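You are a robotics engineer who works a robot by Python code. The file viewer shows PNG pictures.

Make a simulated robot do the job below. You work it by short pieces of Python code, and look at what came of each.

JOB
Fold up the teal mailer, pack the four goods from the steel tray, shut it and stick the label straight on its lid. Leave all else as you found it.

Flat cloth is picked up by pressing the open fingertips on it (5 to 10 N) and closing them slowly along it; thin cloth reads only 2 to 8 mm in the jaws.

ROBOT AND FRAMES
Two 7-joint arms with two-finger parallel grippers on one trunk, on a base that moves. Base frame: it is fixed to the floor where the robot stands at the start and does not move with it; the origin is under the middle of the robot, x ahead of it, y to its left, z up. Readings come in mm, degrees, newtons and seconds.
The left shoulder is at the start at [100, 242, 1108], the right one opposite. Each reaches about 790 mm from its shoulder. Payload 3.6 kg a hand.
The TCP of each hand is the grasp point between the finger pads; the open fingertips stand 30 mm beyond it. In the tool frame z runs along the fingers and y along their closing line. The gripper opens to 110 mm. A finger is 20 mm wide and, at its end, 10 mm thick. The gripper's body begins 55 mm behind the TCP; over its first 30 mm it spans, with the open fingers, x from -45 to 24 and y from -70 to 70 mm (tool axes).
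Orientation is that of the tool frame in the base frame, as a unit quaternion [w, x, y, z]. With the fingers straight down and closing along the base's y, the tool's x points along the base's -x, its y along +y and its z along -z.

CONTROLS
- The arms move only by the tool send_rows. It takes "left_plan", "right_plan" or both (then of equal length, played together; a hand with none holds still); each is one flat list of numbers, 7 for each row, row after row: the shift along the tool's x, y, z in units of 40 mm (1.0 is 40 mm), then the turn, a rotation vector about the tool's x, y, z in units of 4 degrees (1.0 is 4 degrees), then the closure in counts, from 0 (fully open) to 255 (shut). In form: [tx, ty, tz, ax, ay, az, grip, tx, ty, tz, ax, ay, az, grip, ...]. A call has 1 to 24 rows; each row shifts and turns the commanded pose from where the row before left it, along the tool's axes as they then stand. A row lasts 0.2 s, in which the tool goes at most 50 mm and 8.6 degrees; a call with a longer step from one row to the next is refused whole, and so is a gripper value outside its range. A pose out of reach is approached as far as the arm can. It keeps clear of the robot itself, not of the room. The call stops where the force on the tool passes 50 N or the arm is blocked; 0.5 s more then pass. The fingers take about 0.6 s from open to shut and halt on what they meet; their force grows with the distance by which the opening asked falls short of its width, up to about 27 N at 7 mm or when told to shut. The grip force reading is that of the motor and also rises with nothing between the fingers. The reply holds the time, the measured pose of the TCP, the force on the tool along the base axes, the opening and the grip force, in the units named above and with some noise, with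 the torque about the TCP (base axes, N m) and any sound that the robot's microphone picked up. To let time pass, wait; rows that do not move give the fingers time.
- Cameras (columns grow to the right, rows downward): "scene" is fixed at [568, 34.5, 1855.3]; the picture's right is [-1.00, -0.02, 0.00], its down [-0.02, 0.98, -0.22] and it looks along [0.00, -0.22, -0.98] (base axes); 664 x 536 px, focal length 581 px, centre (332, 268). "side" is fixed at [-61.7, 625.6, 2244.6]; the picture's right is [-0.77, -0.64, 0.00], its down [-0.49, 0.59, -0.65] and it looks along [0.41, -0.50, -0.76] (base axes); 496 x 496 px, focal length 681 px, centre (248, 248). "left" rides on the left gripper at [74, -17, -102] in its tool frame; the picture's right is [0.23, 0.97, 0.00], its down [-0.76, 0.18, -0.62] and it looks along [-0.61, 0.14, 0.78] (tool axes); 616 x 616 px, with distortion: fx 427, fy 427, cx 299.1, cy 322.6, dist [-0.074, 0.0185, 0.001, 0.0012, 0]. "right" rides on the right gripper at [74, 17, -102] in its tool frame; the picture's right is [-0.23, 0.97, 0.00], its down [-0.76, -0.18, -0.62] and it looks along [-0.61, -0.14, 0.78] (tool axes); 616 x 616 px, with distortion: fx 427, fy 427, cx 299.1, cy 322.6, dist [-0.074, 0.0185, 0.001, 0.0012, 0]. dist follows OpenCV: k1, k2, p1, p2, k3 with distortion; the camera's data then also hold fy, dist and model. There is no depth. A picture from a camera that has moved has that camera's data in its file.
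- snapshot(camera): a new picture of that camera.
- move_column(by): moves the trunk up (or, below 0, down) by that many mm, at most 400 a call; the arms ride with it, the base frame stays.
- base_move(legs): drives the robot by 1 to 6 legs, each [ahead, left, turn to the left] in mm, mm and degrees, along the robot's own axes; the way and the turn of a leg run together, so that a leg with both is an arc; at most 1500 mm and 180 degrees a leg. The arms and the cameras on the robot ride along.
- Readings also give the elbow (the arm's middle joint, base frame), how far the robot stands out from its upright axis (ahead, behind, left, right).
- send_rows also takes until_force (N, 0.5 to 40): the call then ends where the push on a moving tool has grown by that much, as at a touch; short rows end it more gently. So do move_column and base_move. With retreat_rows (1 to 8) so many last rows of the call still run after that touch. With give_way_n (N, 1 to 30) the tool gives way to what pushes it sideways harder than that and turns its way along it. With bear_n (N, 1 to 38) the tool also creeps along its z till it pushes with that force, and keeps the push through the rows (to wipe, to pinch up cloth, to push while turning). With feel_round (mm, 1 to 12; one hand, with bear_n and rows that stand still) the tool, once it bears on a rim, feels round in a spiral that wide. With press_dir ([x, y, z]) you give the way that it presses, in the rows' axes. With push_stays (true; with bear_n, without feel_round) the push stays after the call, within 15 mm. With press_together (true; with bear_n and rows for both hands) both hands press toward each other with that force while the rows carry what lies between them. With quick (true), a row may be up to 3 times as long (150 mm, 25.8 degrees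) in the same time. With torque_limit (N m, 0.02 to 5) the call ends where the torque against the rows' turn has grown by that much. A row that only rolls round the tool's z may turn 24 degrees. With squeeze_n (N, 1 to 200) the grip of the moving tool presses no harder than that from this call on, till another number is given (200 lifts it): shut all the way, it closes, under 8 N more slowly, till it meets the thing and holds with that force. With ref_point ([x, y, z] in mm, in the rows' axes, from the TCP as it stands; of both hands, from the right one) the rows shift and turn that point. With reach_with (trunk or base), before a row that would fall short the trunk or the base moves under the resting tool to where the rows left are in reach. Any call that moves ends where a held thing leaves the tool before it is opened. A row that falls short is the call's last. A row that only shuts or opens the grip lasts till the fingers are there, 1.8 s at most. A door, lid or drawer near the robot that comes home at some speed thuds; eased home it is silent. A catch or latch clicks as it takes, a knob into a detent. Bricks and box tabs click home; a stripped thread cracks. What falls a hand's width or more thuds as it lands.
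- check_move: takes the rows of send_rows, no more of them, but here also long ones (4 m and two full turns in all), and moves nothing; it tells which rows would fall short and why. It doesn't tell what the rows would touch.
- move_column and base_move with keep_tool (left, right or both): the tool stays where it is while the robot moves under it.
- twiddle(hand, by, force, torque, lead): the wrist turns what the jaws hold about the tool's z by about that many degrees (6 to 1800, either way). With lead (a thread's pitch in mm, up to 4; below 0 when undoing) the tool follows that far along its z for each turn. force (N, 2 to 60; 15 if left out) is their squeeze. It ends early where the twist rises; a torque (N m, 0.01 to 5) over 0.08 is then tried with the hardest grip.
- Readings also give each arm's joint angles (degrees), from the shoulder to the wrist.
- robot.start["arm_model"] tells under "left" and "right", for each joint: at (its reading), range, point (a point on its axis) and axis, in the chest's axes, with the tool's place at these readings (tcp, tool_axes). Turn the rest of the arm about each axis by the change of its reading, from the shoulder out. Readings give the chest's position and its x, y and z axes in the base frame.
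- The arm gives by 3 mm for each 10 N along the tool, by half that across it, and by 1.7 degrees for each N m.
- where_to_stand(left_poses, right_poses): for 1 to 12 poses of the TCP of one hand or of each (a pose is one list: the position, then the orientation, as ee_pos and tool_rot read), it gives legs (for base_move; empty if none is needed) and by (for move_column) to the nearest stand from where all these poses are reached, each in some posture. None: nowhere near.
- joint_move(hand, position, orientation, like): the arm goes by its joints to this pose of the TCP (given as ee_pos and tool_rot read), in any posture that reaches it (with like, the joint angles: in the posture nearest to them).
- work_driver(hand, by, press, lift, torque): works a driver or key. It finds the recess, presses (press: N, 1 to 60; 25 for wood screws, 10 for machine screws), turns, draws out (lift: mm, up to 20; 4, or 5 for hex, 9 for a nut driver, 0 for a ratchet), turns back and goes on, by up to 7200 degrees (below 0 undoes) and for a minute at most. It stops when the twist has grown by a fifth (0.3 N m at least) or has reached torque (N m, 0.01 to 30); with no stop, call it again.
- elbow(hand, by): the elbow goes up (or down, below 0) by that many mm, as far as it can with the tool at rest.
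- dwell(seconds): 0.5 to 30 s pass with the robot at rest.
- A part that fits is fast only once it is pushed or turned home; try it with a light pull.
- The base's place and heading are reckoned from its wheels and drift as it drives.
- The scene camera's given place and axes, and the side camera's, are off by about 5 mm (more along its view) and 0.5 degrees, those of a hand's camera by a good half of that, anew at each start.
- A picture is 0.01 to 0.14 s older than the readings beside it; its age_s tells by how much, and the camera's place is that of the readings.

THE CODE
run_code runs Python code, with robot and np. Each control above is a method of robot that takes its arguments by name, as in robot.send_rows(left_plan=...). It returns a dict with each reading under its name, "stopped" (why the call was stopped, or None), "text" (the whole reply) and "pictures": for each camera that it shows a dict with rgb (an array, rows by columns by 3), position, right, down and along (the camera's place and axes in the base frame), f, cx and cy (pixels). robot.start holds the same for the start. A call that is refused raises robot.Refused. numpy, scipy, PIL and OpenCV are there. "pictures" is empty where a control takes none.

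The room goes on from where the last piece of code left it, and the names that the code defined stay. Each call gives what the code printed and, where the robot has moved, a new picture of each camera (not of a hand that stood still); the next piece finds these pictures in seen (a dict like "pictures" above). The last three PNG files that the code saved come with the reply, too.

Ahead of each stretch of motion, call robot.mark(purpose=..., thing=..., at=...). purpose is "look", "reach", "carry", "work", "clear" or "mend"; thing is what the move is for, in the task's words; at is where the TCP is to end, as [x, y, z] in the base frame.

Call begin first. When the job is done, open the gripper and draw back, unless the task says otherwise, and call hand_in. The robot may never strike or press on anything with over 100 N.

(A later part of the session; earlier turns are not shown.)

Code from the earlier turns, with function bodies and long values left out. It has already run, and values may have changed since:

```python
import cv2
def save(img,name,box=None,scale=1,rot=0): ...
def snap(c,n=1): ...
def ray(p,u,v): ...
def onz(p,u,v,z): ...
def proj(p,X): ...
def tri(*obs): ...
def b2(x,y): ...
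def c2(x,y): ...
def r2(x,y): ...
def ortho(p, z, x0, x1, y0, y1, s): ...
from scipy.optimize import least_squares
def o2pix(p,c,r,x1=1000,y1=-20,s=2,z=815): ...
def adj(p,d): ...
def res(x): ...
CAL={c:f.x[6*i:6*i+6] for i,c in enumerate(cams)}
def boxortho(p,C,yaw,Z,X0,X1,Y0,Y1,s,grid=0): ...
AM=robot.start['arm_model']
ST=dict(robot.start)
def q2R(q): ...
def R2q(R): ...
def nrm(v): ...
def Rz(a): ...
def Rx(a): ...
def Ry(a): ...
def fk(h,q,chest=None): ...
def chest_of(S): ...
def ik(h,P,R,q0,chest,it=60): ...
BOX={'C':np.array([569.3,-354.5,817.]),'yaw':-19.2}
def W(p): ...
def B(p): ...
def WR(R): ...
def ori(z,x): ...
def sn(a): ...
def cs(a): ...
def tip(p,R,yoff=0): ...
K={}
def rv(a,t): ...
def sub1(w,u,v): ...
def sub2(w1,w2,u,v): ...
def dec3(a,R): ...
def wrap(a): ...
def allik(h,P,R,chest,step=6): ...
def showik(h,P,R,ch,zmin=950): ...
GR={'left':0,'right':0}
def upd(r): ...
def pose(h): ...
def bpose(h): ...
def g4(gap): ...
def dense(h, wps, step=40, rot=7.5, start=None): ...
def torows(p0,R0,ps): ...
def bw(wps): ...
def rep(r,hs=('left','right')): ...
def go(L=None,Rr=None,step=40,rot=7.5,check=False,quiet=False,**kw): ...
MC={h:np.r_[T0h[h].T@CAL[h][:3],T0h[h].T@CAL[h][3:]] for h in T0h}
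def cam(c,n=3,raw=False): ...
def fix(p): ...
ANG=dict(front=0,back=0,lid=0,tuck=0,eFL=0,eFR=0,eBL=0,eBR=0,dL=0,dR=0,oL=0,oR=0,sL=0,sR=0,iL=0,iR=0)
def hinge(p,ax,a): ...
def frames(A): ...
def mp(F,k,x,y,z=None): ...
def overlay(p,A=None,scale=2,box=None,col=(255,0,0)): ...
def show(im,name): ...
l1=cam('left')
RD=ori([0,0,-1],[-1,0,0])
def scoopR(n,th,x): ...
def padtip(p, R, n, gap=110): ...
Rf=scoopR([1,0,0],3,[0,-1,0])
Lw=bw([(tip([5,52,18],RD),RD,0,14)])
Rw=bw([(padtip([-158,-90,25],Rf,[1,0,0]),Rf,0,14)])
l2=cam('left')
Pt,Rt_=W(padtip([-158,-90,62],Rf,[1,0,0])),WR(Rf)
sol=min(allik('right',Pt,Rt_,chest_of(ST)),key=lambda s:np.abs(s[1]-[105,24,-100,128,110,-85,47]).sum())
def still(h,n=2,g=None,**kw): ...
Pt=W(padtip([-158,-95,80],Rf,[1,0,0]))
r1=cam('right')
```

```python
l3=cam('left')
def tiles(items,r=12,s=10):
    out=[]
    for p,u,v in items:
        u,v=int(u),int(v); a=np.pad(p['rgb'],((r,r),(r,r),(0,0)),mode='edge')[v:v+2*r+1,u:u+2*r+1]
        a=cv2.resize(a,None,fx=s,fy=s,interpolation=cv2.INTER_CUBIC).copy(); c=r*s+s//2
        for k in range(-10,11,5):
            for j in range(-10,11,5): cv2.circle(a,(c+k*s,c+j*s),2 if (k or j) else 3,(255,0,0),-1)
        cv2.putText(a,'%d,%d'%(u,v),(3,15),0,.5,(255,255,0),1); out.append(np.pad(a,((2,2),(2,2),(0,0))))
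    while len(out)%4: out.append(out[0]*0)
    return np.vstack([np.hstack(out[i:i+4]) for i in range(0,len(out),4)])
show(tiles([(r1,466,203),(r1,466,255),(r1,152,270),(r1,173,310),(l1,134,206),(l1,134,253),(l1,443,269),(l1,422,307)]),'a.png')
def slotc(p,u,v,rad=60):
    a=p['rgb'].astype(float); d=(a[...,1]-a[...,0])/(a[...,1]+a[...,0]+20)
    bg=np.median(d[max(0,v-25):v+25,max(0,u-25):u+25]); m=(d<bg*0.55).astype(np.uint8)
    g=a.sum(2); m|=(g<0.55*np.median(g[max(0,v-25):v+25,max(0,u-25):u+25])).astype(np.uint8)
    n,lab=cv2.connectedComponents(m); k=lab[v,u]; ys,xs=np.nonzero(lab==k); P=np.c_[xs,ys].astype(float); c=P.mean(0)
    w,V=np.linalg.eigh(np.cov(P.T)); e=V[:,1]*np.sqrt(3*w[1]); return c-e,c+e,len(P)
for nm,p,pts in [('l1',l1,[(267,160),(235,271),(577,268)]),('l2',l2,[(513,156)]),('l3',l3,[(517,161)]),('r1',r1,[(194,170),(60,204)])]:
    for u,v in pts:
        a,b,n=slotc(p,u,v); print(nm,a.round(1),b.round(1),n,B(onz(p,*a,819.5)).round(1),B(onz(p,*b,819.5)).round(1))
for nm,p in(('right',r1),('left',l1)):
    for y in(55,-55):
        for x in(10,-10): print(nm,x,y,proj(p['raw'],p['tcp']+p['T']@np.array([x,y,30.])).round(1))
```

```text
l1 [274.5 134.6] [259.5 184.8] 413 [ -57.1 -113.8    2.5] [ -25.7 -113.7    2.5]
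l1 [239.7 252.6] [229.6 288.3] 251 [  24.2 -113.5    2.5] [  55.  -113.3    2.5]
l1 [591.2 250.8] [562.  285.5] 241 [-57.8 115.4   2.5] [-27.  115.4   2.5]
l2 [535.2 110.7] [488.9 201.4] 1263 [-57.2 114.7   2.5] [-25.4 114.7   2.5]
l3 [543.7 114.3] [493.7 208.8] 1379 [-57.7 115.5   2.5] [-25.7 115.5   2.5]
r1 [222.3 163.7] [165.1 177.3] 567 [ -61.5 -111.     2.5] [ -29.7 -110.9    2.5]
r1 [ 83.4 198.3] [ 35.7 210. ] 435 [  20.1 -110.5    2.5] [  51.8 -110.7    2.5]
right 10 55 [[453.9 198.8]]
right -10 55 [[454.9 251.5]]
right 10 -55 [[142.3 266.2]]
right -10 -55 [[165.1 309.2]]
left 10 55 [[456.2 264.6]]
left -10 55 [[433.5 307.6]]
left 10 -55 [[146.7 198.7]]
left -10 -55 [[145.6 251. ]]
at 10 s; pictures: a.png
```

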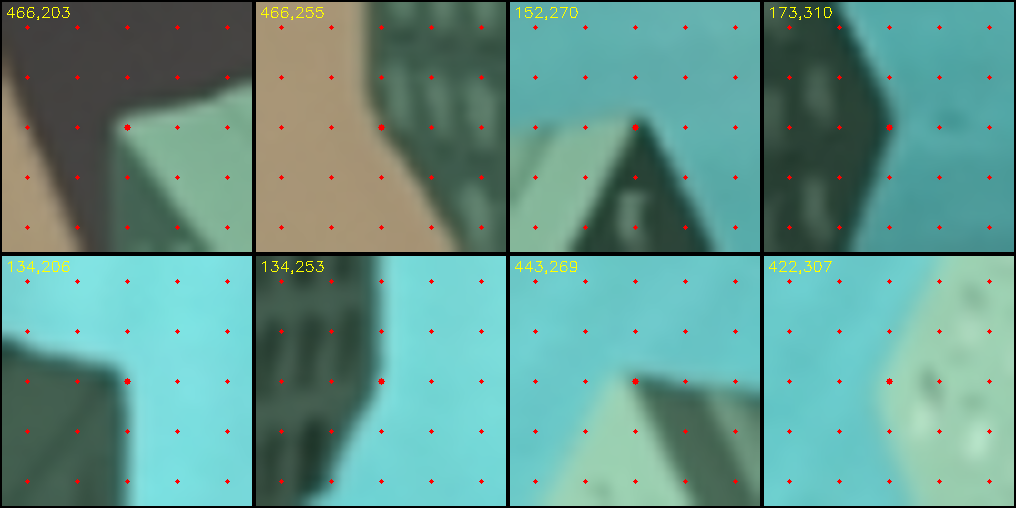

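```python
FO={'right':[((10,55),(464.7,202.0)),((-10,55),(464.7,253.3)),((10,-55),(152.8,268.3)),((-10,-55),(173.9,309.6))],
    'left':[((10,-55),(133.6,205.0)),((-10,-55),(133.8,253.3)),((10,55),(441.6,267.6)),((-10,55),(420.5,308.0))]}
SO=[(l1,(-1,1,-1),(274.5,134.6)),(l1,(-1,0,-1),(259.5,184.8)),(l1,(1,0,-1),(239.7,252.6)),(l1,(1,1,-1),(229.6,288.3)),(l1,(-1,1,1),(591.2,250.8)),(l1,(-1,0,1),(562,285.5)),
    (l2,(-1,1,1),(535.2,110.7)),(l2,(-1,0,1),(488.9,201.4)),(l3,(-1,1,1),(543.7,114.3)),(l3,(-1,0,1),(493.7,208.8)),(l3,(1,1,1),(406,372)),
    (r1,(-1,1,-1),(222.3,163.7)),(r1,(-1,0,-1),(165.1,177.3)),(r1,(1,0,-1),(83.4,198.3)),(r1,(1,1,-1),(35.7,210))]
def hc(p,m): return adj(p['raw'],np.r_[p['T']@m[:3],p['T']@m[3:]])
views=[l1,l2,l3,r1]
def res2(x):
    m={'left':x[:6],'right':x[6:12]}; C=x[12:15]; yaw=x[15]; sx=x[16:18]; sy=x[18]; dz=x[19]; r=[]
    ve={id(v):x[20+3*i:23+3*i] for i,v in enumerate(views)}
    for h,p in(('left',l1),('right',r1)):
        q=hc(p,m[h])
        for (a,b),uv in FO[h]: r+=list((proj(q,p['tcp']+p['T']@np.array([a,b,30+dz]))[0]-uv)/1.0)
    for p,(s1,i,s2),uv in SO:
        r+=list((proj(hc(p,m[p['name']]),C+ve[id(p)]+Rz(yaw)@np.array([s1*sx[i],s2*sy,0]))[0]-uv)/.7)
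    for h in m: r+=list(m[h][:3]/2.5)+list(m[h][3:]/.3)
    r+=list(x[20:]/.4)+[(sy-114.3)/.7,dz/1.,(C[2]-(823.8-dz))/1.]
    return np.array(r)
x0=np.r_[np.zeros(12),BOX['C'][:2],822,-19.2,25,56,114,0,np.zeros(12)]
f=least_squares(res2,x0); print(f.x.round(2)); print(f.fun.round(1))
```

```text
[ 3.4000e+00  3.7000e+00 -4.4000e-01 -3.0000e-01 -2.6000e-01  1.3000e-01
  1.7100e+00 -3.0000e+00  3.8000e-01  1.5000e-01 -1.2000e-01 -2.0000e-02
  5.6582e+02 -3.4933e+02  8.2281e+02 -1.9140e+01  2.4500e+01  5.5580e+01
  1.1366e+02  1.0000e-02 -1.9000e-01  1.8000e-01 -3.1000e-01  2.8000e-01
 -3.2000e-01 -5.0000e-02 -2.0000e-02  3.2000e-01  2.5000e-01 -7.0000e-02
 -1.8000e-01 -4.0000e-02]
[ 0.6 -1.5  0.4  1.5 -0.  -0.9 -0.3  1.  -0.1 -0.8 -0.1  0.3 -0.5 -0.7
  0.5  0.8 -0.2  0.2 -0.2  0.3 -0.  -0.4 -0.6  0.5  0.6 -0.2  0.   0.8
  0.3 -0.2  0.2 -0.2 -0.2  0.3  0.2 -0.2 -0.5 -0.5 -0.   0.5  0.3  0.4
 -0.3 -0.6  0.2 -0.   1.4  1.5 -0.2 -1.  -0.9  0.4  0.7 -1.2  0.2  0.5
 -0.4 -0.1 -0.5  0.5 -0.8  0.7 -0.8 -0.1 -0.1  0.8  0.6 -0.2 -0.5 -0.1
 -0.9  0.  -1. ]
at 10 s; pictures: none, as the robot has not moved
```

```python
np.set_printoptions(suppress=True,linewidth=160)
MC['left']=f.x[:6].copy(); MC['right']=f.x[6:12].copy()
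BOX['C']=np.array([565.8,-349.3,821.3]); BOX['yaw']=-19.14; TH=2.0; ZH=2.0
for c in('scene','side'): CAL[c]=CAL[c]+np.array([565.8-569.3,-349.3+354.5,823.3-819.7,0,0,0])
r1=fix(r1); print([B(onz(r1,u,v,823.3)).round(1) for u,v in [(417,113),(430,298),(433,370),(262,146),(412,314)]])
go(None,bw([(padtip([-156,-80,20],Rf,[1,0,0]),Rf,0),(padtip([-156,-80,7],Rf,[1,0,0]),Rf,0,2)]))
r=go(None,bw([(padtip([-156,-80,-4],Rf,[1,0,0]),Rf,0,5)]),until_force=2.5)
def padpos(h,n):
    p,R=bpose(h); s=-np.sign(R[:,1]@np.array(n,float)); return p+R@np.array([0,s*ST[h+'_finger_gap']/2,30.])
print(padpos('right',[1,0,0]))
r2_=cam('right'); show(overlay(r2_),'a.png'); save(r2_['rgb'],'b.png',(400,140,560,320),6)
```

```text
[array([-149.8, -117.7,    2. ]), array([-150.5,  -13. ,    2. ]), array([-150.1,   48.5,    2. ]), array([ -77.4, -118.1,    2. ]), array([-139.3,   -2.8,    2. ])]
t 11.8 stopped: None
right Btcp [-103.1  -82.    39.8] tip [-101.5  -81.8    9.8] z [ 0.05  0.01 -1.  ] x [-0.   -1.   -0.01] F [0.1 0.6 0.6] gap 110.0 0.1 q [ 110   20 -108  129  108  -90   52]
  > right joints allow a turn about the tool's z of: [130.0, -250.0]
t 13.4 stopped: stopped in row 5 (right hand): the force on the tool changed by as much as was asked; the commanded pose now lies on the row's line, as far along as the tool got
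right Btcp [-102.5  -77.8   31.4] tip [-101.   -77.9    1.4] z [ 0.05 -0.   -1.  ] x [-0. -1.  0.] F [ 1.3 -0.2 -0.2] gap 110.0 0.0 q [ 109   19 -108  128  108  -90   51]
  > right joints allow a turn about the tool's z of: [130.0, -250.0]
  > stopped in row 5 (right hand): the force on the tool changed by as much as was asked; the commanded pose now lies on the row's line, as far along as the tool got
[-155.94969528  -77.87016903   -1.2116968 ]
at 13 s; pictures: scene, right, side, a.png, b.png
```

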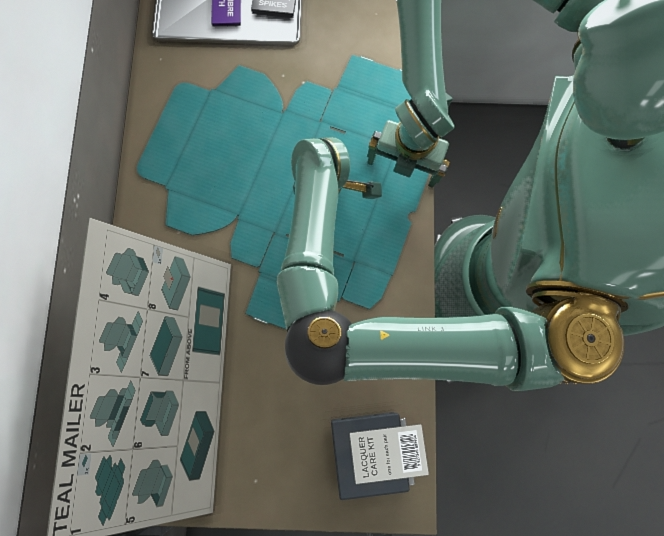

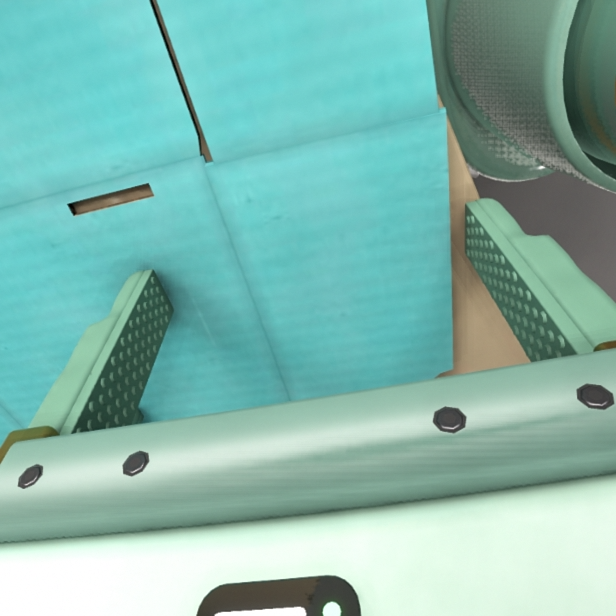

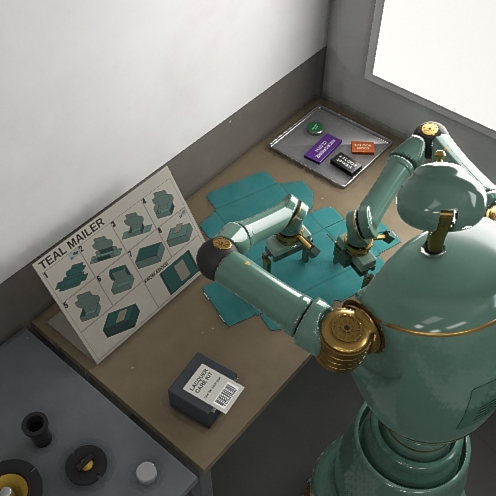

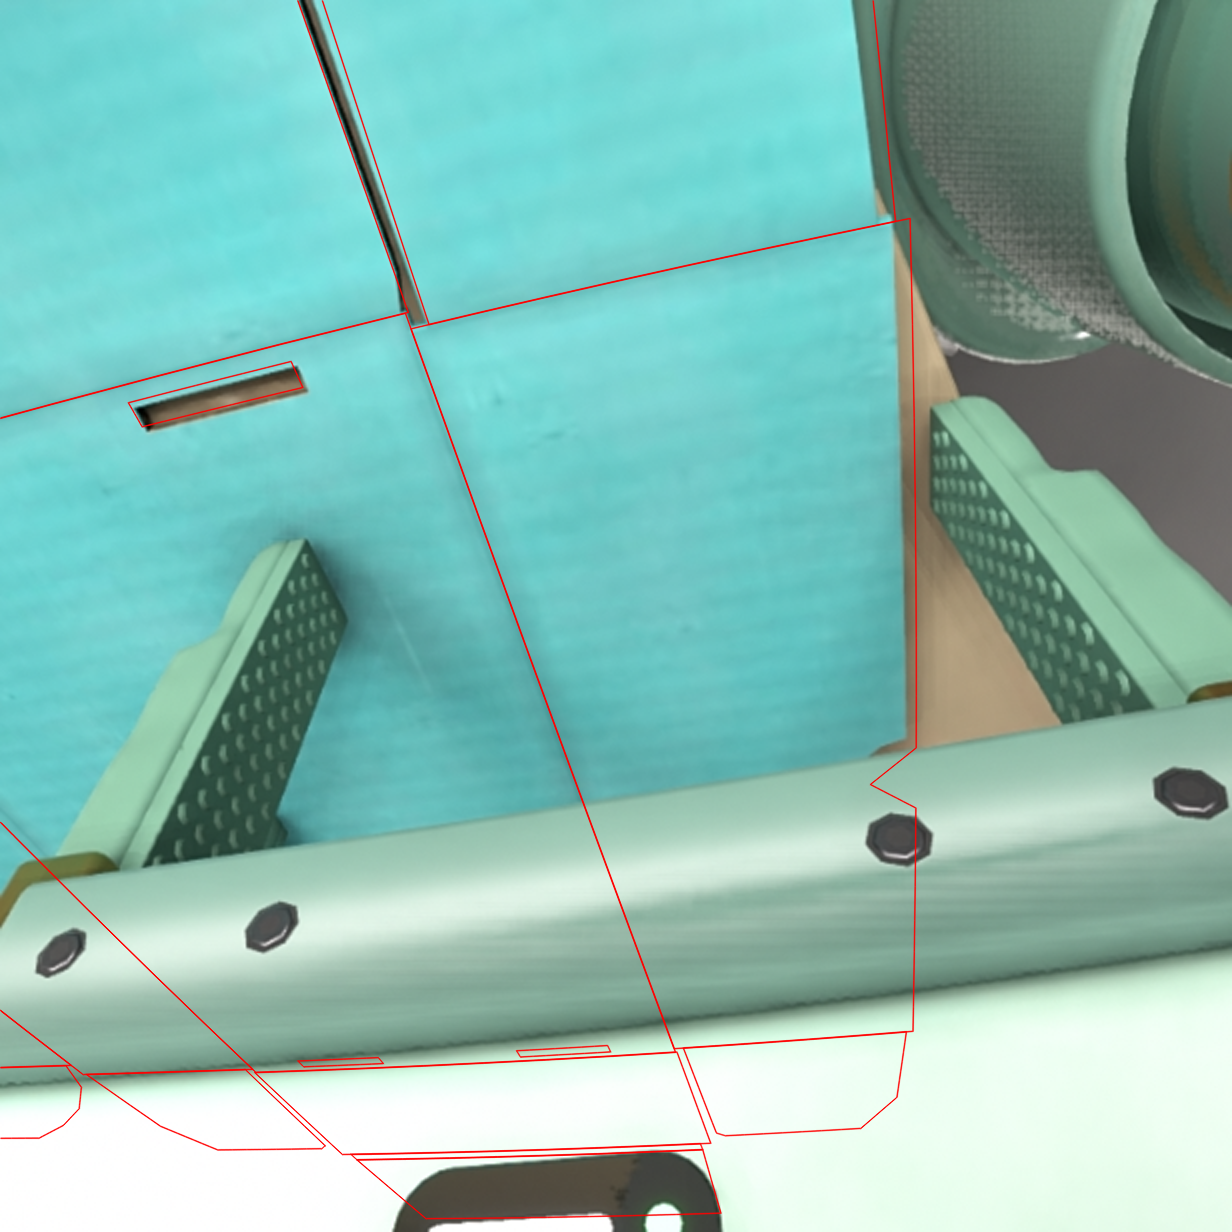

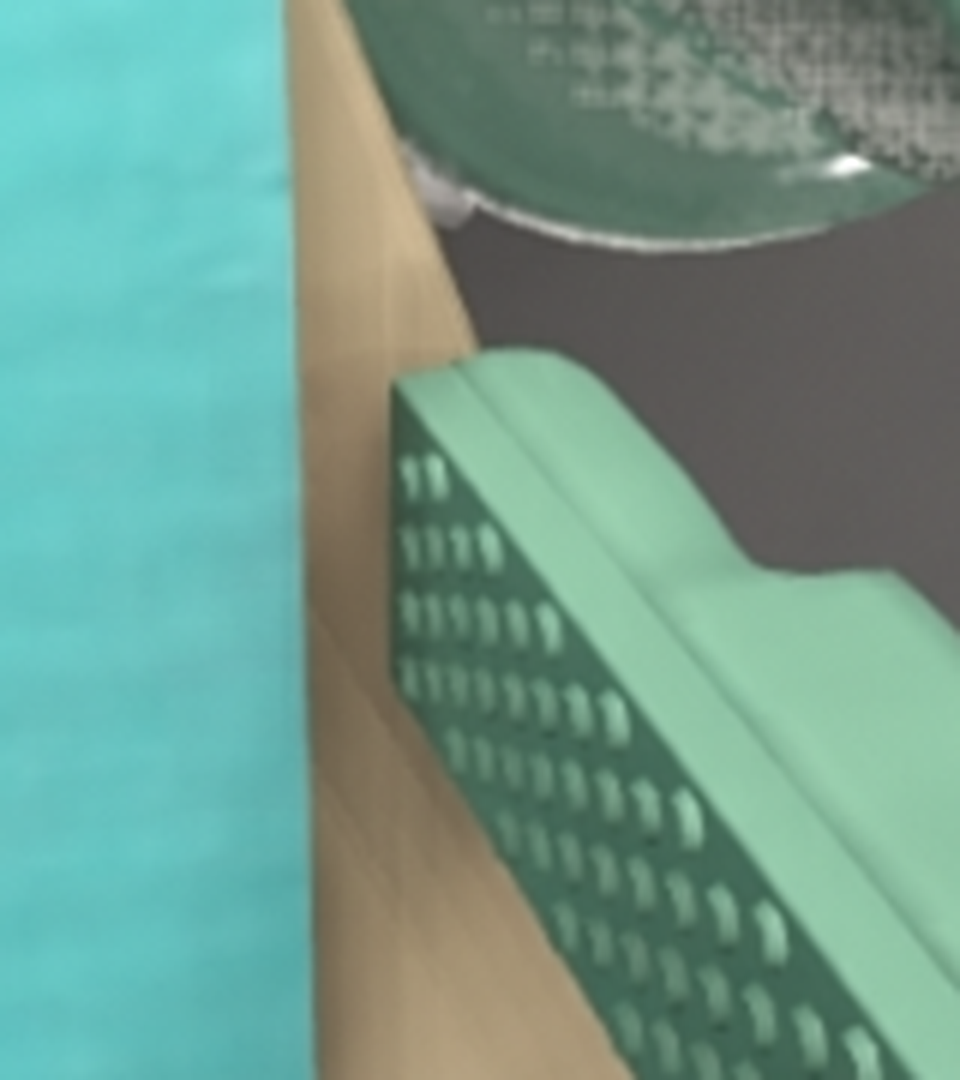

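```python
def tdir(h,d): return [float(x) for x in bpose(h)[1].T@nrm(d)]
robot.mark(purpose='work',thing='front wall of the mailer',at=list(W([-45,-78,75])))
r=still('right',5,bear_n=4,press_dir=tdir('right',[1,0,0])); print(padpos('right',[1,0,0])); rep(r,('left',))
r2_=cam('right'); save(r2_['rgb'],'b.png',(400,140,560,320),6)
```

```text
t 14.7 stopped: None
right Btcp [-97.9 -77.8  30.4] tip [-96.6 -78.    0.4] z [ 0.04 -0.01 -1.  ] x [-0.   -1.    0.01] F [-2.1  1.4 -0.1] gap 110.0 0.1 q [ 108   20 -108  127  108  -90   50]
  > right joints allow a turn about the tool's z of: [130.0, -250.0]
[-151.57663876  -77.90584607   -1.91275883]
t 14.7 stopped: None
left Btcp [10.2 51.3 32.5] tip [10.4 51.4  2.5] z [ 0.  0. -1.] x [-1.  0. -0.] F [-0.1  4.1 24.1] gap 109.8 0.1 q [ 110   22 -110  103 -113   86 -131]
  > right joints allow a turn about the tool's z of: [130.0, -250.0]
at 15 s; pictures: scene, right, side, b.png
```

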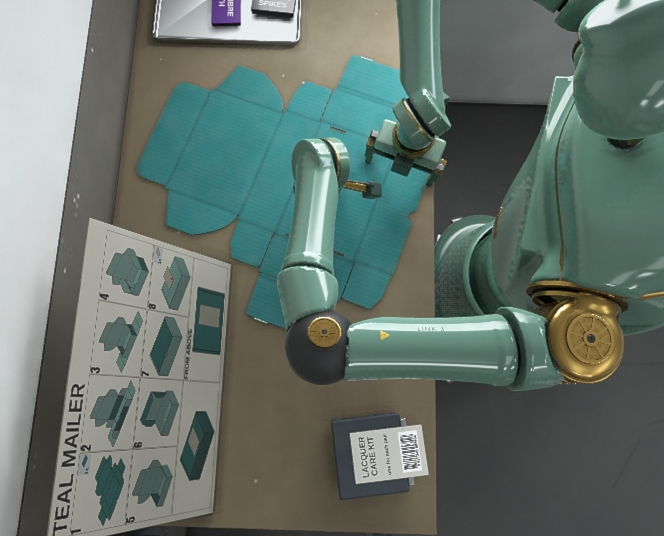

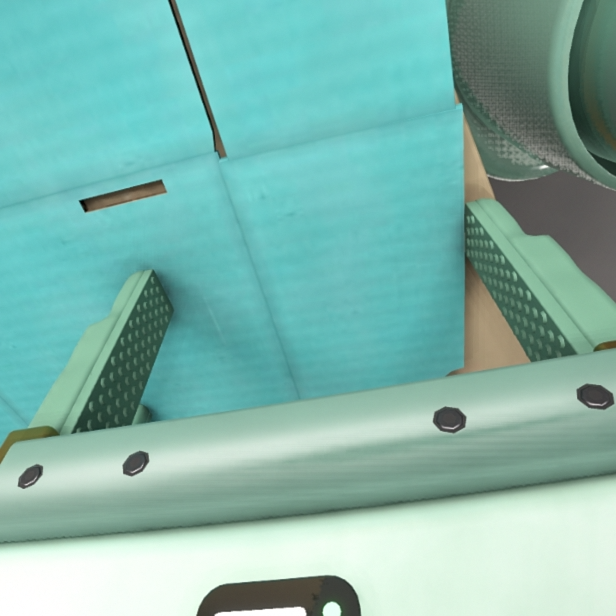

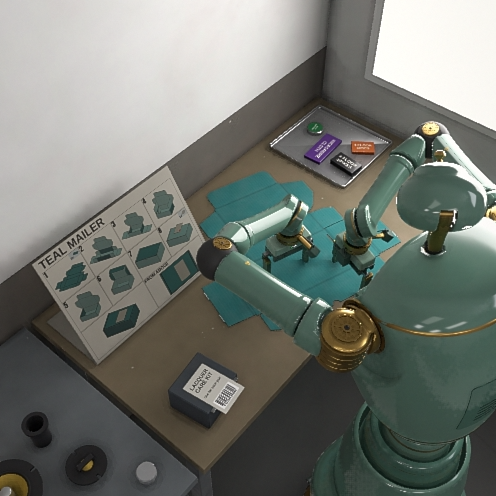

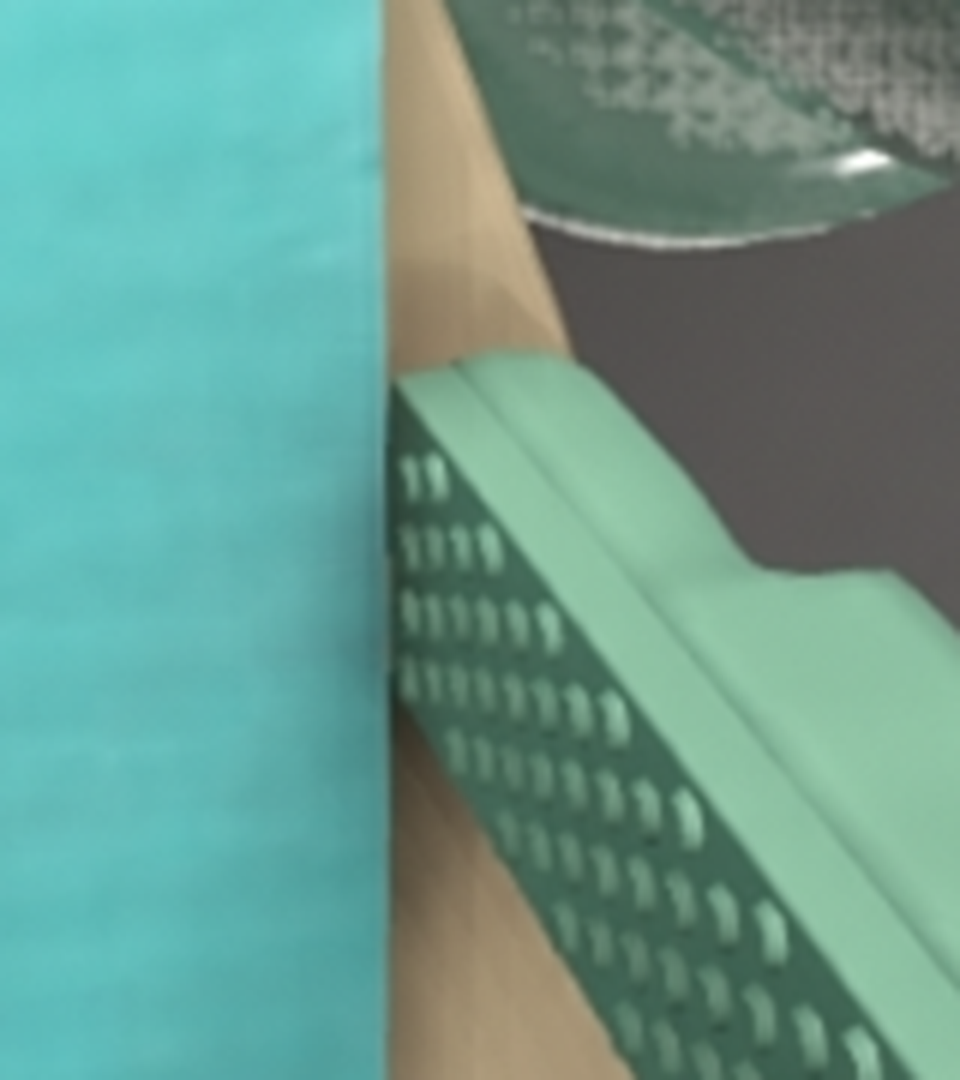

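```python
def arcrows(h,deltas,g=None):
    # deltas: list of box-frame offsets from the present commanded pose (no turn)
    R=bpose(h)[1]; prev=np.zeros(3); rows=[]
    for d in deltas:
        d=np.array(d,float); rows+=list(R.T@(d-prev)/40)+[0,0,0,int(round(GR[h]))]; prev=d
    return [float(x) for x in rows]
ph=[0,4,10,17,25,33,41,49,57,65,70]
rows=arcrows('right',[(74*(1-cs(a)),0,74*sn(a)) for a in ph])
r=upd(robot.send_rows(right_plan=rows,bear_n=5,press_dir=tdir('right',[cs(20),0,-sn(20)]))); rep(r); print(padpos('right',[1,0,0]))
r2_=cam('right'); show(overlay(r2_,dict(ANG,front=70)),'a.png')
```

```text
t 17.3 stopped: None
left Btcp [10.3 51.1 32.5] tip [10.4 51.2  2.5] z [ 0.  0. -1.] x [-1. -0. -0.] F [ 0.3  4.3 23.8] gap 109.8 0.0 q [ 110   22 -110  103 -113   86 -131]
right Btcp [-36.6 -77.3  96.6] tip [-35.2 -77.4  66.6] z [ 0.05 -0.01 -1.  ] x [-0.   -1.    0.01] F [-0.3 -0.2  0.4] gap 110.0 0.1 q [ 116   23 -103  118  123  -94   37]
  > right joints allow a turn about the tool's z of: [170.0, -150.0]
[-90.1716705  -77.35847935  64.13763799]
at 17 s; pictures: scene, right, side, a.png
```

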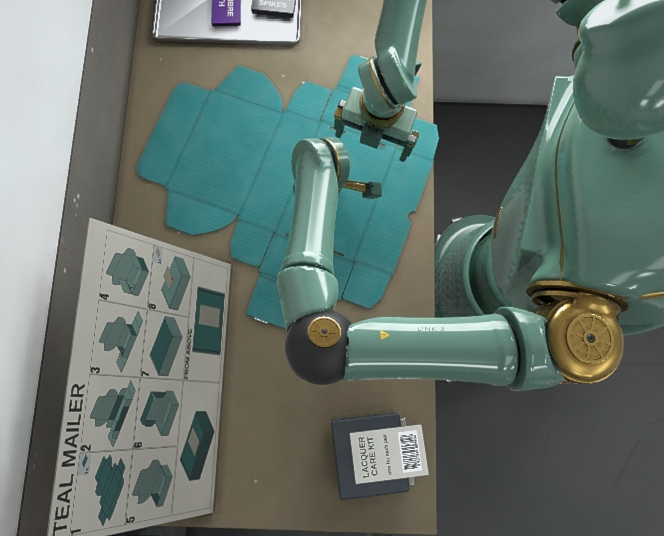

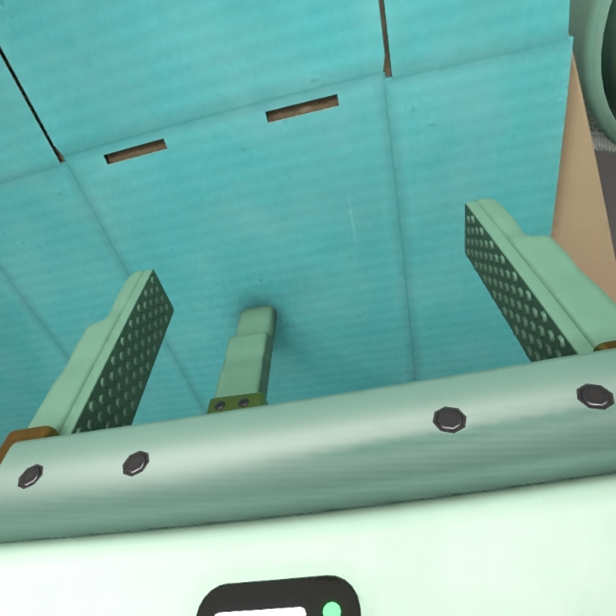

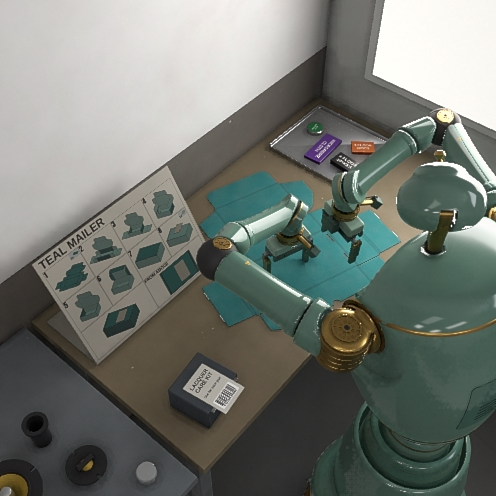

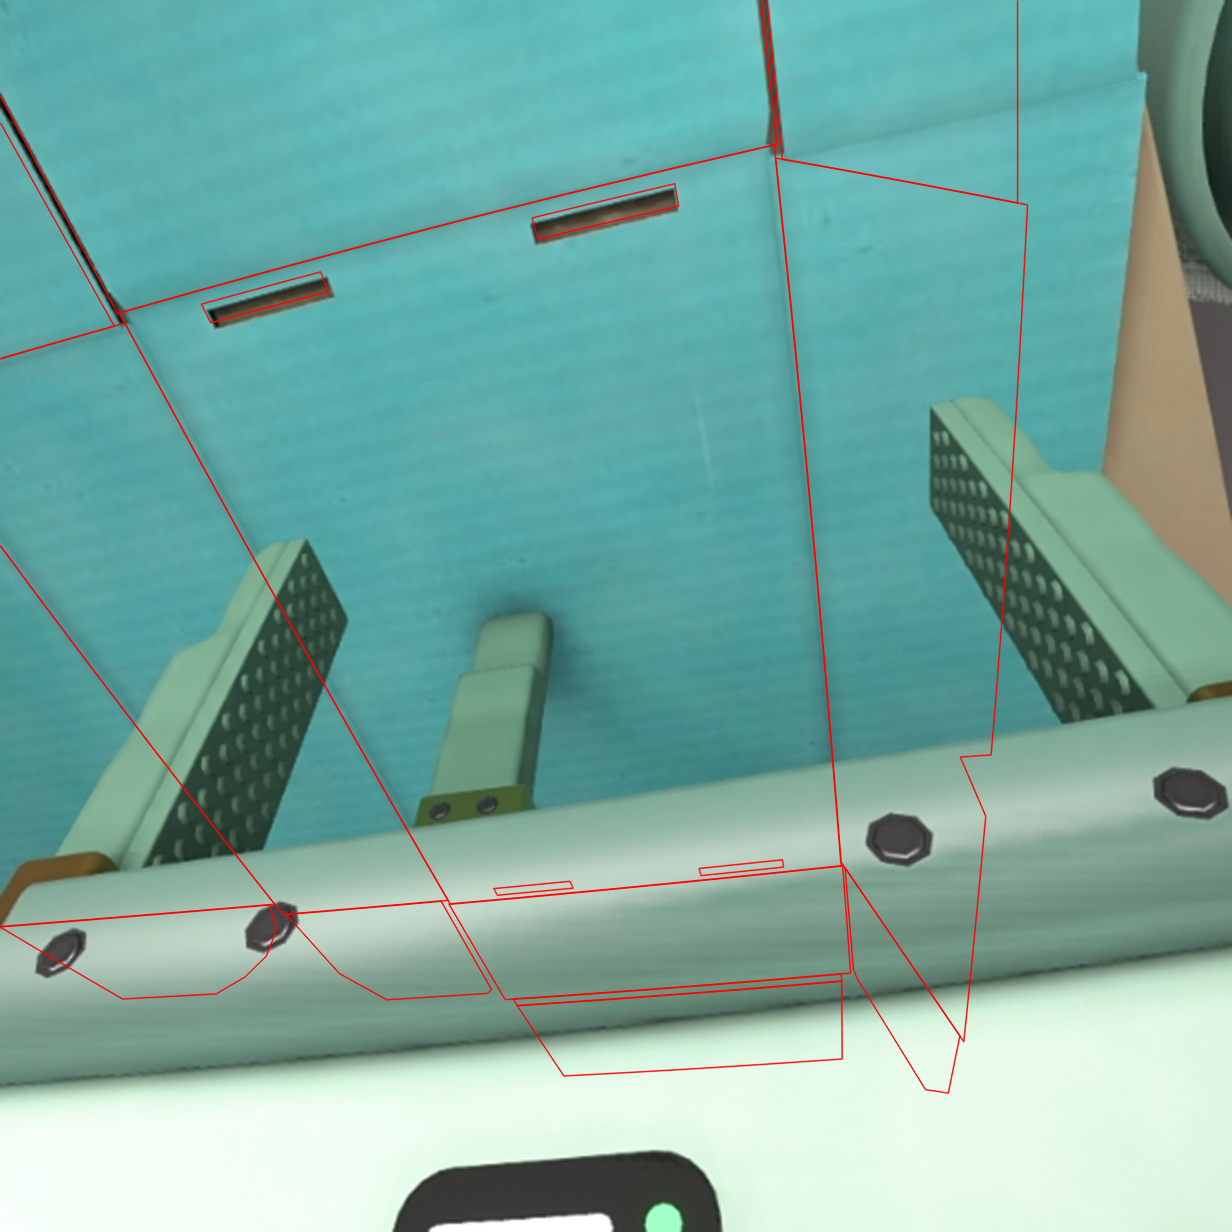

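```python
print(r['text'])
def onY(p,u,v,Y):
    o,d=ray(p,u,v); o=B(o); d=d@Rz(BOX['yaw']); return o+d*(Y-o[1])/d[1]
def onX(p,u,v,X):
    o,d=ray(p,u,v); o=B(o); d=d@Rz(BOX['yaw']); return o+d*(X-o[0])/d[0]
def onZ(p,u,v,Z): return B(onz(p,u,v,BOX['C'][2]+Z))
print(onZ(r2_,572,36,2.2),onZ(r2_,553,232,2.2),onZ(r2_,388,77,2.2))
a=cam('scene',8); b=cam('side',8)
show(np.hstack([boxortho(a,BOX['C'],BOX['yaw'],2,-180,100,-300,300,1.2,20),boxortho(b,BOX['C'],BOX['yaw'],2,-180,100,-300,300,1.2,20)]),'a.png')
show(boxortho(r2_,BOX['C'],BOX['yaw'],2.2,-180,100,-220,60,4,10),'b.png')
show(boxortho(fix(l1),BOX['C'],BOX['yaw'],2.2,-180,160,-300,200,3,10),'c.png')
```

```text
clock: 17.3
left_ee_pos: [592.3, -304.4, 853.8]
left_tool_rot: [0.002, 0.166, 0.986, 0.001]
left_force: [1.7, 4.0, 23.8]
left_still pressing with: 24
left_wrist_torque: [0.1, 0.07, 0.02]
left_finger_gap: 109.8
left_finger_force: 0.0
left_joint angles: [109.5, 21.5, -109.5, 102.9, -112.8, 85.5, -130.6]
left_elbow: [578.3, -29.7, 1130.7]
right_ee_pos: [505.9, -410.3, 917.9]
right_tool_rot: [0.011, -0.579, 0.815, -0.02]
right_force: [-0.3, -0.1, 0.4]
right_wrist_torque: [-0.03, 0.02, -0.03]
right_finger_gap: 110.0
right_finger_force: 0.1
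right_joint angles: [116.0, 23.1, -102.8, 117.8, 122.8, -93.9, 37.1]
right_elbow: [416.9, -678.8, 1165.5]
right joints allow a turn about the tool's z of: [170.0, -150.0]
trunk travel left (down, up): [-223.0, 540.0]
robot x, y, heading: [113.2, -258.6, -13.2]
stands out: [535.0, 304.0, 396.0, 400.0]
chest position: [192.3, -277.0, 1109.3]
chest axes: [[0.9482, -0.2251, -0.224], [0.231, 0.973, -0.0001], [0.218, -0.0516, 0.9746]]
[-148.65704289 -118.56908948    2.2       ] [-150.85143209  -32.21781752    2.2       ] [ -77.31400129 -118.03299285    2.2       ]
at 17 s; pictures: a.png, b.png, c.png
```

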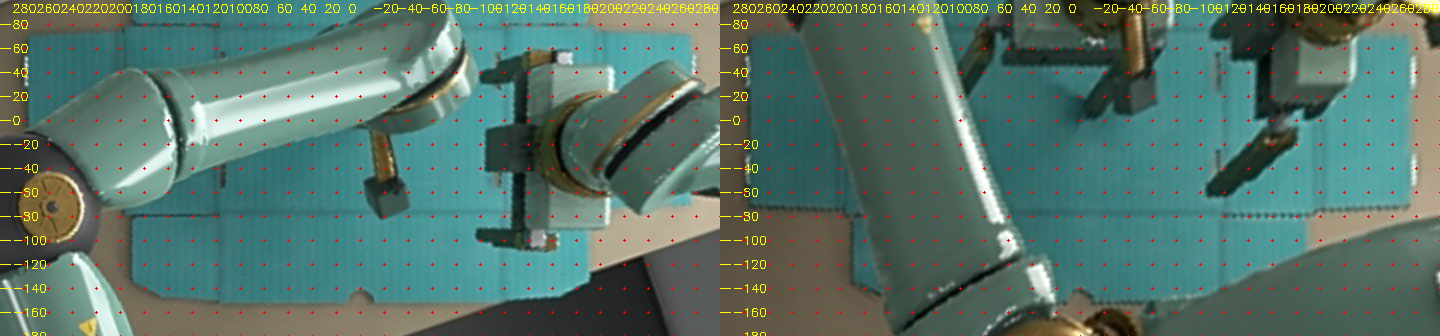

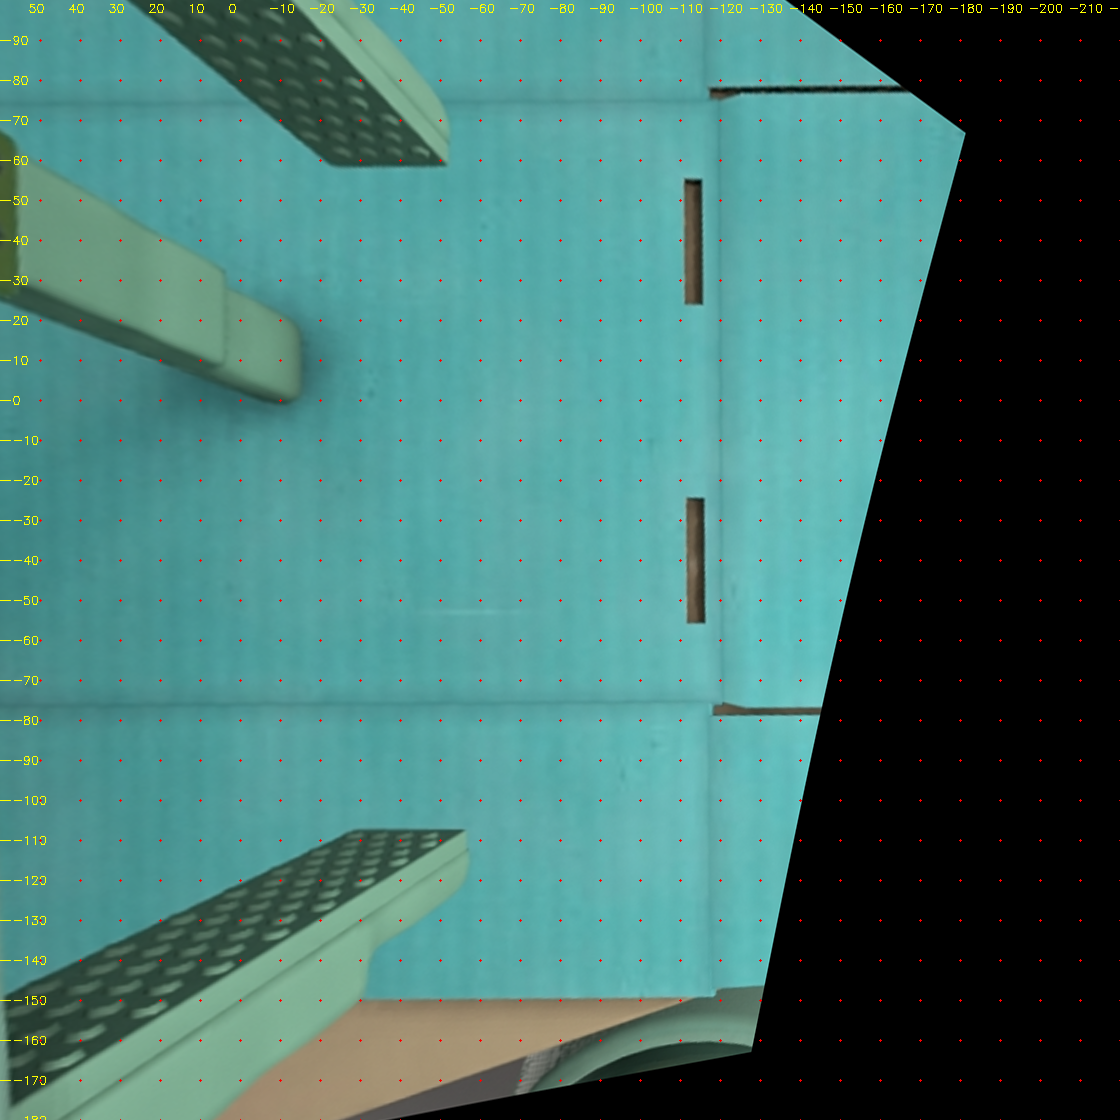

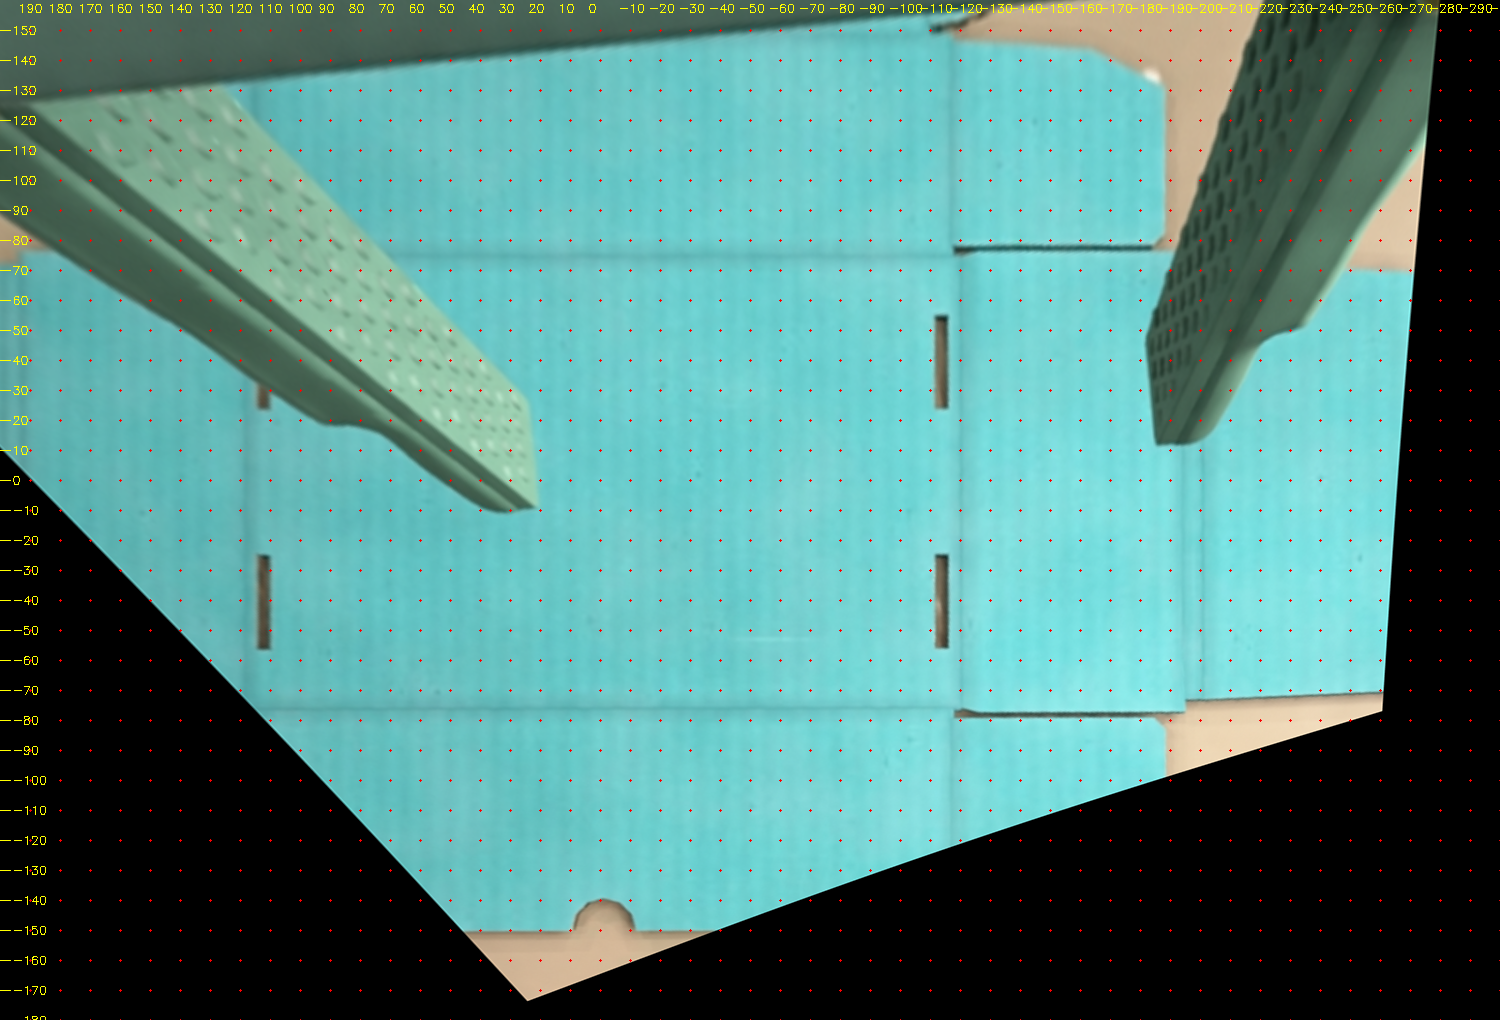

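```python
HX=75.5; HY=119.5
def frames(A):
    F={'base':np.eye(4)}
    F['front']=hinge([-HX,0,ZH],[0,1,0],A['front']); F['back']=hinge([HX,0,ZH],[0,-1,0],A['back'])
    F['lid']=F['back']@hinge([149.5,0,ZH],[0,-1,0],A['lid']); F['tuck']=F['lid']@hinge([299,0,ZH],[0,-1,0],A['tuck'])
    for s,n in((1,'L'),(-1,'R')):
        F['eF'+n]=F['front']@hinge([0,s*117,ZH],[s,0,0],A['eF'+n]); F['eB'+n]=F['back']@hinge([0,s*117,ZH],[s,0,0],A['eB'+n])
        F['d'+n]=F['lid']@hinge([0,s*109.5,ZH],[s,0,0],A['d'+n])
        F['o'+n]=hinge([0,s*HY,ZH],[s,0,0],A['o'+n]); F['s'+n]=F['o'+n]@hinge([0,s*194.3,ZH],[s,0,0],A['s'+n]); F['i'+n]=F['s'+n]@hinge([0,s*200.3,ZH],[s,0,0],A['i'+n])
    return F
POLY={'base':[(-HX,-HY),(HX,-HY),(HX,HY),(-HX,HY)],'front':[(-HX,-117),(-150,-117),(-150,-10),(-143,-7),(-140,0),(-143,7),(-150,10),(-150,117),(-HX,117)],'back':[(HX,-117),(149.5,-117),(149.5,117),(HX,117)],
 'lid':[(149.5,-109.5),(299,-109.5),(299,109.5),(149.5,109.5)],'tuck':[(299,-104.5),(352,-104.5),(364,-100),(369,-88),(369,88),(364,100),(352,104.5),(299,104.5)]}
for s,n in((1,'L'),(-1,'R')):
    e=[(78.5,117),(78.5,184),(82,187.7),(132,187.7),(144,163),(147.5,117)]
    POLY['eF'+n]=[(-x,s*y) for x,y in e]; POLY['eB'+n]=[(x,s*y) for x,y in e]
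    POLY['d'+n]=[(x,s*y) for x,y in[(152,109.5),(158,127),(173,146),(193,162),(216,175),(270,175),(293,109.5)]]
    POLY['o'+n]=[(-77,s*HY),(-77,s*194.3),(77,s*194.3),(77,s*HY)]
    POLY['s'+n]=[(-73,s*194.3),(-73,s*200.3),(73,s*200.3),(73,s*194.3)]
    POLY['i'+n]=[(-73,s*200.3),(-70,s*274),(70,s*274),(73,s*200.3)]
Cold=BOX['C'].copy(); BOX['C']=Cold+[-46,0,0]; ch=chest_of(ST)
print('shoulder',B(ch[0]+ch[1]@np.array(AM['right']['point'][1])))
for th in(10,20,30,40):
  for Y in(-95,-50):
    R=scoopR([1,0,0],th,[0,-1,0]); p=padtip([-146,Y,-12],R,[1,0,0]); print(th,Y,showik('right',W(p),WR(R),ch))
for k in['Rflap','Rside','Rside2','Rlid45','Rlid90','Lhold','Lside','Lside2']:
    h,p,R=K[k]; print(k,showik(h,W(p),WR(R),ch))
BOX['C']=Cold
```

```text
shoulder [-289.9049645  -277.44730018  283.87347   ]
10 -95 m20 [ 126   10 -126  142 -128   71 -152] ez1213 (1031..1322) | m30 [ 112   19 -115  142   97  -91   69] ez1139 (952..1322)
10 -50 m21 [ 132   -1 -126  135 -117   61 -147] ez1239 (1016..1316) | m30 [ 118    7 -117  135   99  -82   68] ez1173 (965..1316)
20 -95 -- | --
20 -50 m21 [ 119    1 -117  139 -139   92 -150] ez1180 (969..1305) | m30 [  99    8 -104  139  104 -121   89] ez1076 (969..1305)
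30 -95 -- | --
30 -50 m14 [ 123   -9 -118  142 -145  100 -141] ez1195 (1120..1272) | m23 [  97    2 -107  142  111 -140  110] ez1067 (1039..1272)
40 -95 -- | --
40 -50 m 5 [ 118  -16 -118  142 -158  121 -144] ez1168 (1168..1212) | m13 [ 103   -9 -114  142  118 -149  130] ez1093 (1093..1212)
Rflap m15 [ 69   0 -23  60 140 148 147] ez954 (950..1173) | m40 [  97   18  -92   60  119 -101   79] ez1073 (950..1173)
Rside m30 [ 107   55 -109  131 -126   92 -125] ez1111 (980..1250) | m30 [ 107   55 -109  131  109  -92  110] ez1111 (955..1250)
Rside2 m29 [-23 117  -1 123  -8  38 139] ez1202 (1140..1269) | m30 [  6  65   0 123 134 -78  51] ez971 (971..1269)
Rlid45 m30 [ 117   61 -116  120 -122   19 -120] ez1133 (961..1276) | m30 [ 117   61 -116  120   68  -19   69] ez1133 (961..1276)
Rlid90 -- | --
Lhold m30 [  74   46  -73  123 -125   88 -140] ez998 (951..1231) | m30 [  61   42  -57  123  108 -102   95] ez951 (951..1231)
Lside m29 [ 113   52 -115  121 -119   86 -142] ez1129 (980..1238) | m30 [  65   49  -56  121  118 -131  104] ez980 (957..1238)
Lside2 m24 [-40 123  17 105 -18  58 135] ez1187 (959..1248) | m18 [ 34  60 -21 105 145 -98  49] ez959 (959..1248)
at 17 s; pictures: none, as the robot has not moved
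```

```python
CMD={'left':None,'right':None}
def cpose(h): return CMD[h] if CMD[h] is not None else pose(h)
def go(L=None,Rr=None,step=40,rot=7.5,check=False,quiet=False,**kw):
    D={h:dense(h,w,step,rot,start=cpose(h)) for h,w in (('left',L),('right',Rr)) if w}
    n=max(len(d) for d in D.values())
    for h in D: D[h]+=[D[h][-1]]*(n-len(D[h]))
    for i in range(0,n,24):
        a={h+'_plan':torows(*cpose(h),D[h][i:i+24]) for h in D}
        if check:
            print(n,'rows:',robot.check_move(**a)['text']); return
        r=upd(robot.send_rows(**a,**kw))
        for h in D:
            e=D[h][i:i+24][-1]; GR[h]=e[2]
            bad=r['stopped'] or 'bear_n' in kw or 'give_way_n' in kw or 'short' in r['text']
            CMD[h]=None if bad else (e[0],e[1])
        if r['stopped']: break
    if not quiet: rep(r,tuple(D))
    return r
def rep(r,hs=('left','right')):
    print('t',r.get('clock'),'stopped:',r.get('stopped'))
    for h in hs:
        p,R=bpose(h); print(h,'Btcp',p.round(1),'tip',(p+30*R[:,2]).round(1),'z',R[:,2].round(2),'x',R[:,0].round(2),'F',(np.array(ST[h+'_force'])@Rz(BOX['yaw'])).round(1),'M',(np.array(ST[h+'_wrist_torque'])@Rz(BOX['yaw'])).round(2),'gap',ST[h+'_finger_gap'],ST[h+'_finger_force'],'q',np.round(ST[h+'_joint angles']).astype(int))
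    for l in r['text'].split('\n'):
        if not any(l.startswith(s) for s in('clock','left_','right_','trunk travel','robot x','stands out','chest','left joints allow','right joints allow','stopped in')): print('  >',l)
Rf=scoopR([1,0,0],4.2,[0,-1,0])
robot.mark(purpose='mend',thing='front wall of the mailer',at=list(W(padtip([-151,-72,0],Rf,[1,0,0]))))
go(None,bw([(padtip([-148,-72,30],Rf,[1,0,0]),Rf,0),(padtip([-153.5,-72,8],Rf,[1,0,0]),Rf,0,2)]))
r=go(None,bw([(padtip([-153.5,-72,-7],Rf,[1,0,0]),Rf,0,6)]),until_force=3); print(padpos('right',[1,0,0]))
r=still('right',7,bear_n=9,press_dir=tdir('right',[1,0,0])); print(padpos('right',[1,0,0]))
r2_=cam('right'); save(r2_['rgb'],'b.png',(400,140,560,320),6)
```

```text
t 19.2 stopped: None
right Btcp [-99.5 -70.5  42.6] tip [-97.2 -70.5  12.7] z [ 0.08 -0.   -1.  ] x [-0. -1.  0.] F [-1. -0.  0.] M [ 0.01  0.01 -0.03] gap 110.0 0.0 q [ 111   18 -108  128  109  -89   52]
t 20.9 stopped: stopped in row 6 (right hand): the force on the tool changed by as much as was asked; the commanded pose now lies on the row's line, as far along as the tool got
right Btcp [-100.1  -71.9   33.6] tip [-97.8 -71.9   3.7] z [ 0.08 -0.   -1.  ] x [-0. -1.  0.] F [-0.1 -0.8  0. ] M [-0.01  0.02 -0.02] gap 110.0 0.0 q [ 110   18 -109  128  107  -88   53]
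[-152.62393801  -71.87423967   -0.49315889]
t 22.6 stopped: None
right Btcp [-95.6 -72.2  32.4] tip [-93.7 -72.3   2.5] z [ 0.06 -0.   -1.  ] x [ 0. -1.  0.] F [-8.  -1.   0.8] M [-0.02  0.26  0.11] gap 110.0 0.3 q [ 110   18 -109  127  108  -88   50]
[-148.53959748  -72.46598968   -1.10054434]
at 23 s; pictures: scene, right, side, b.png
```

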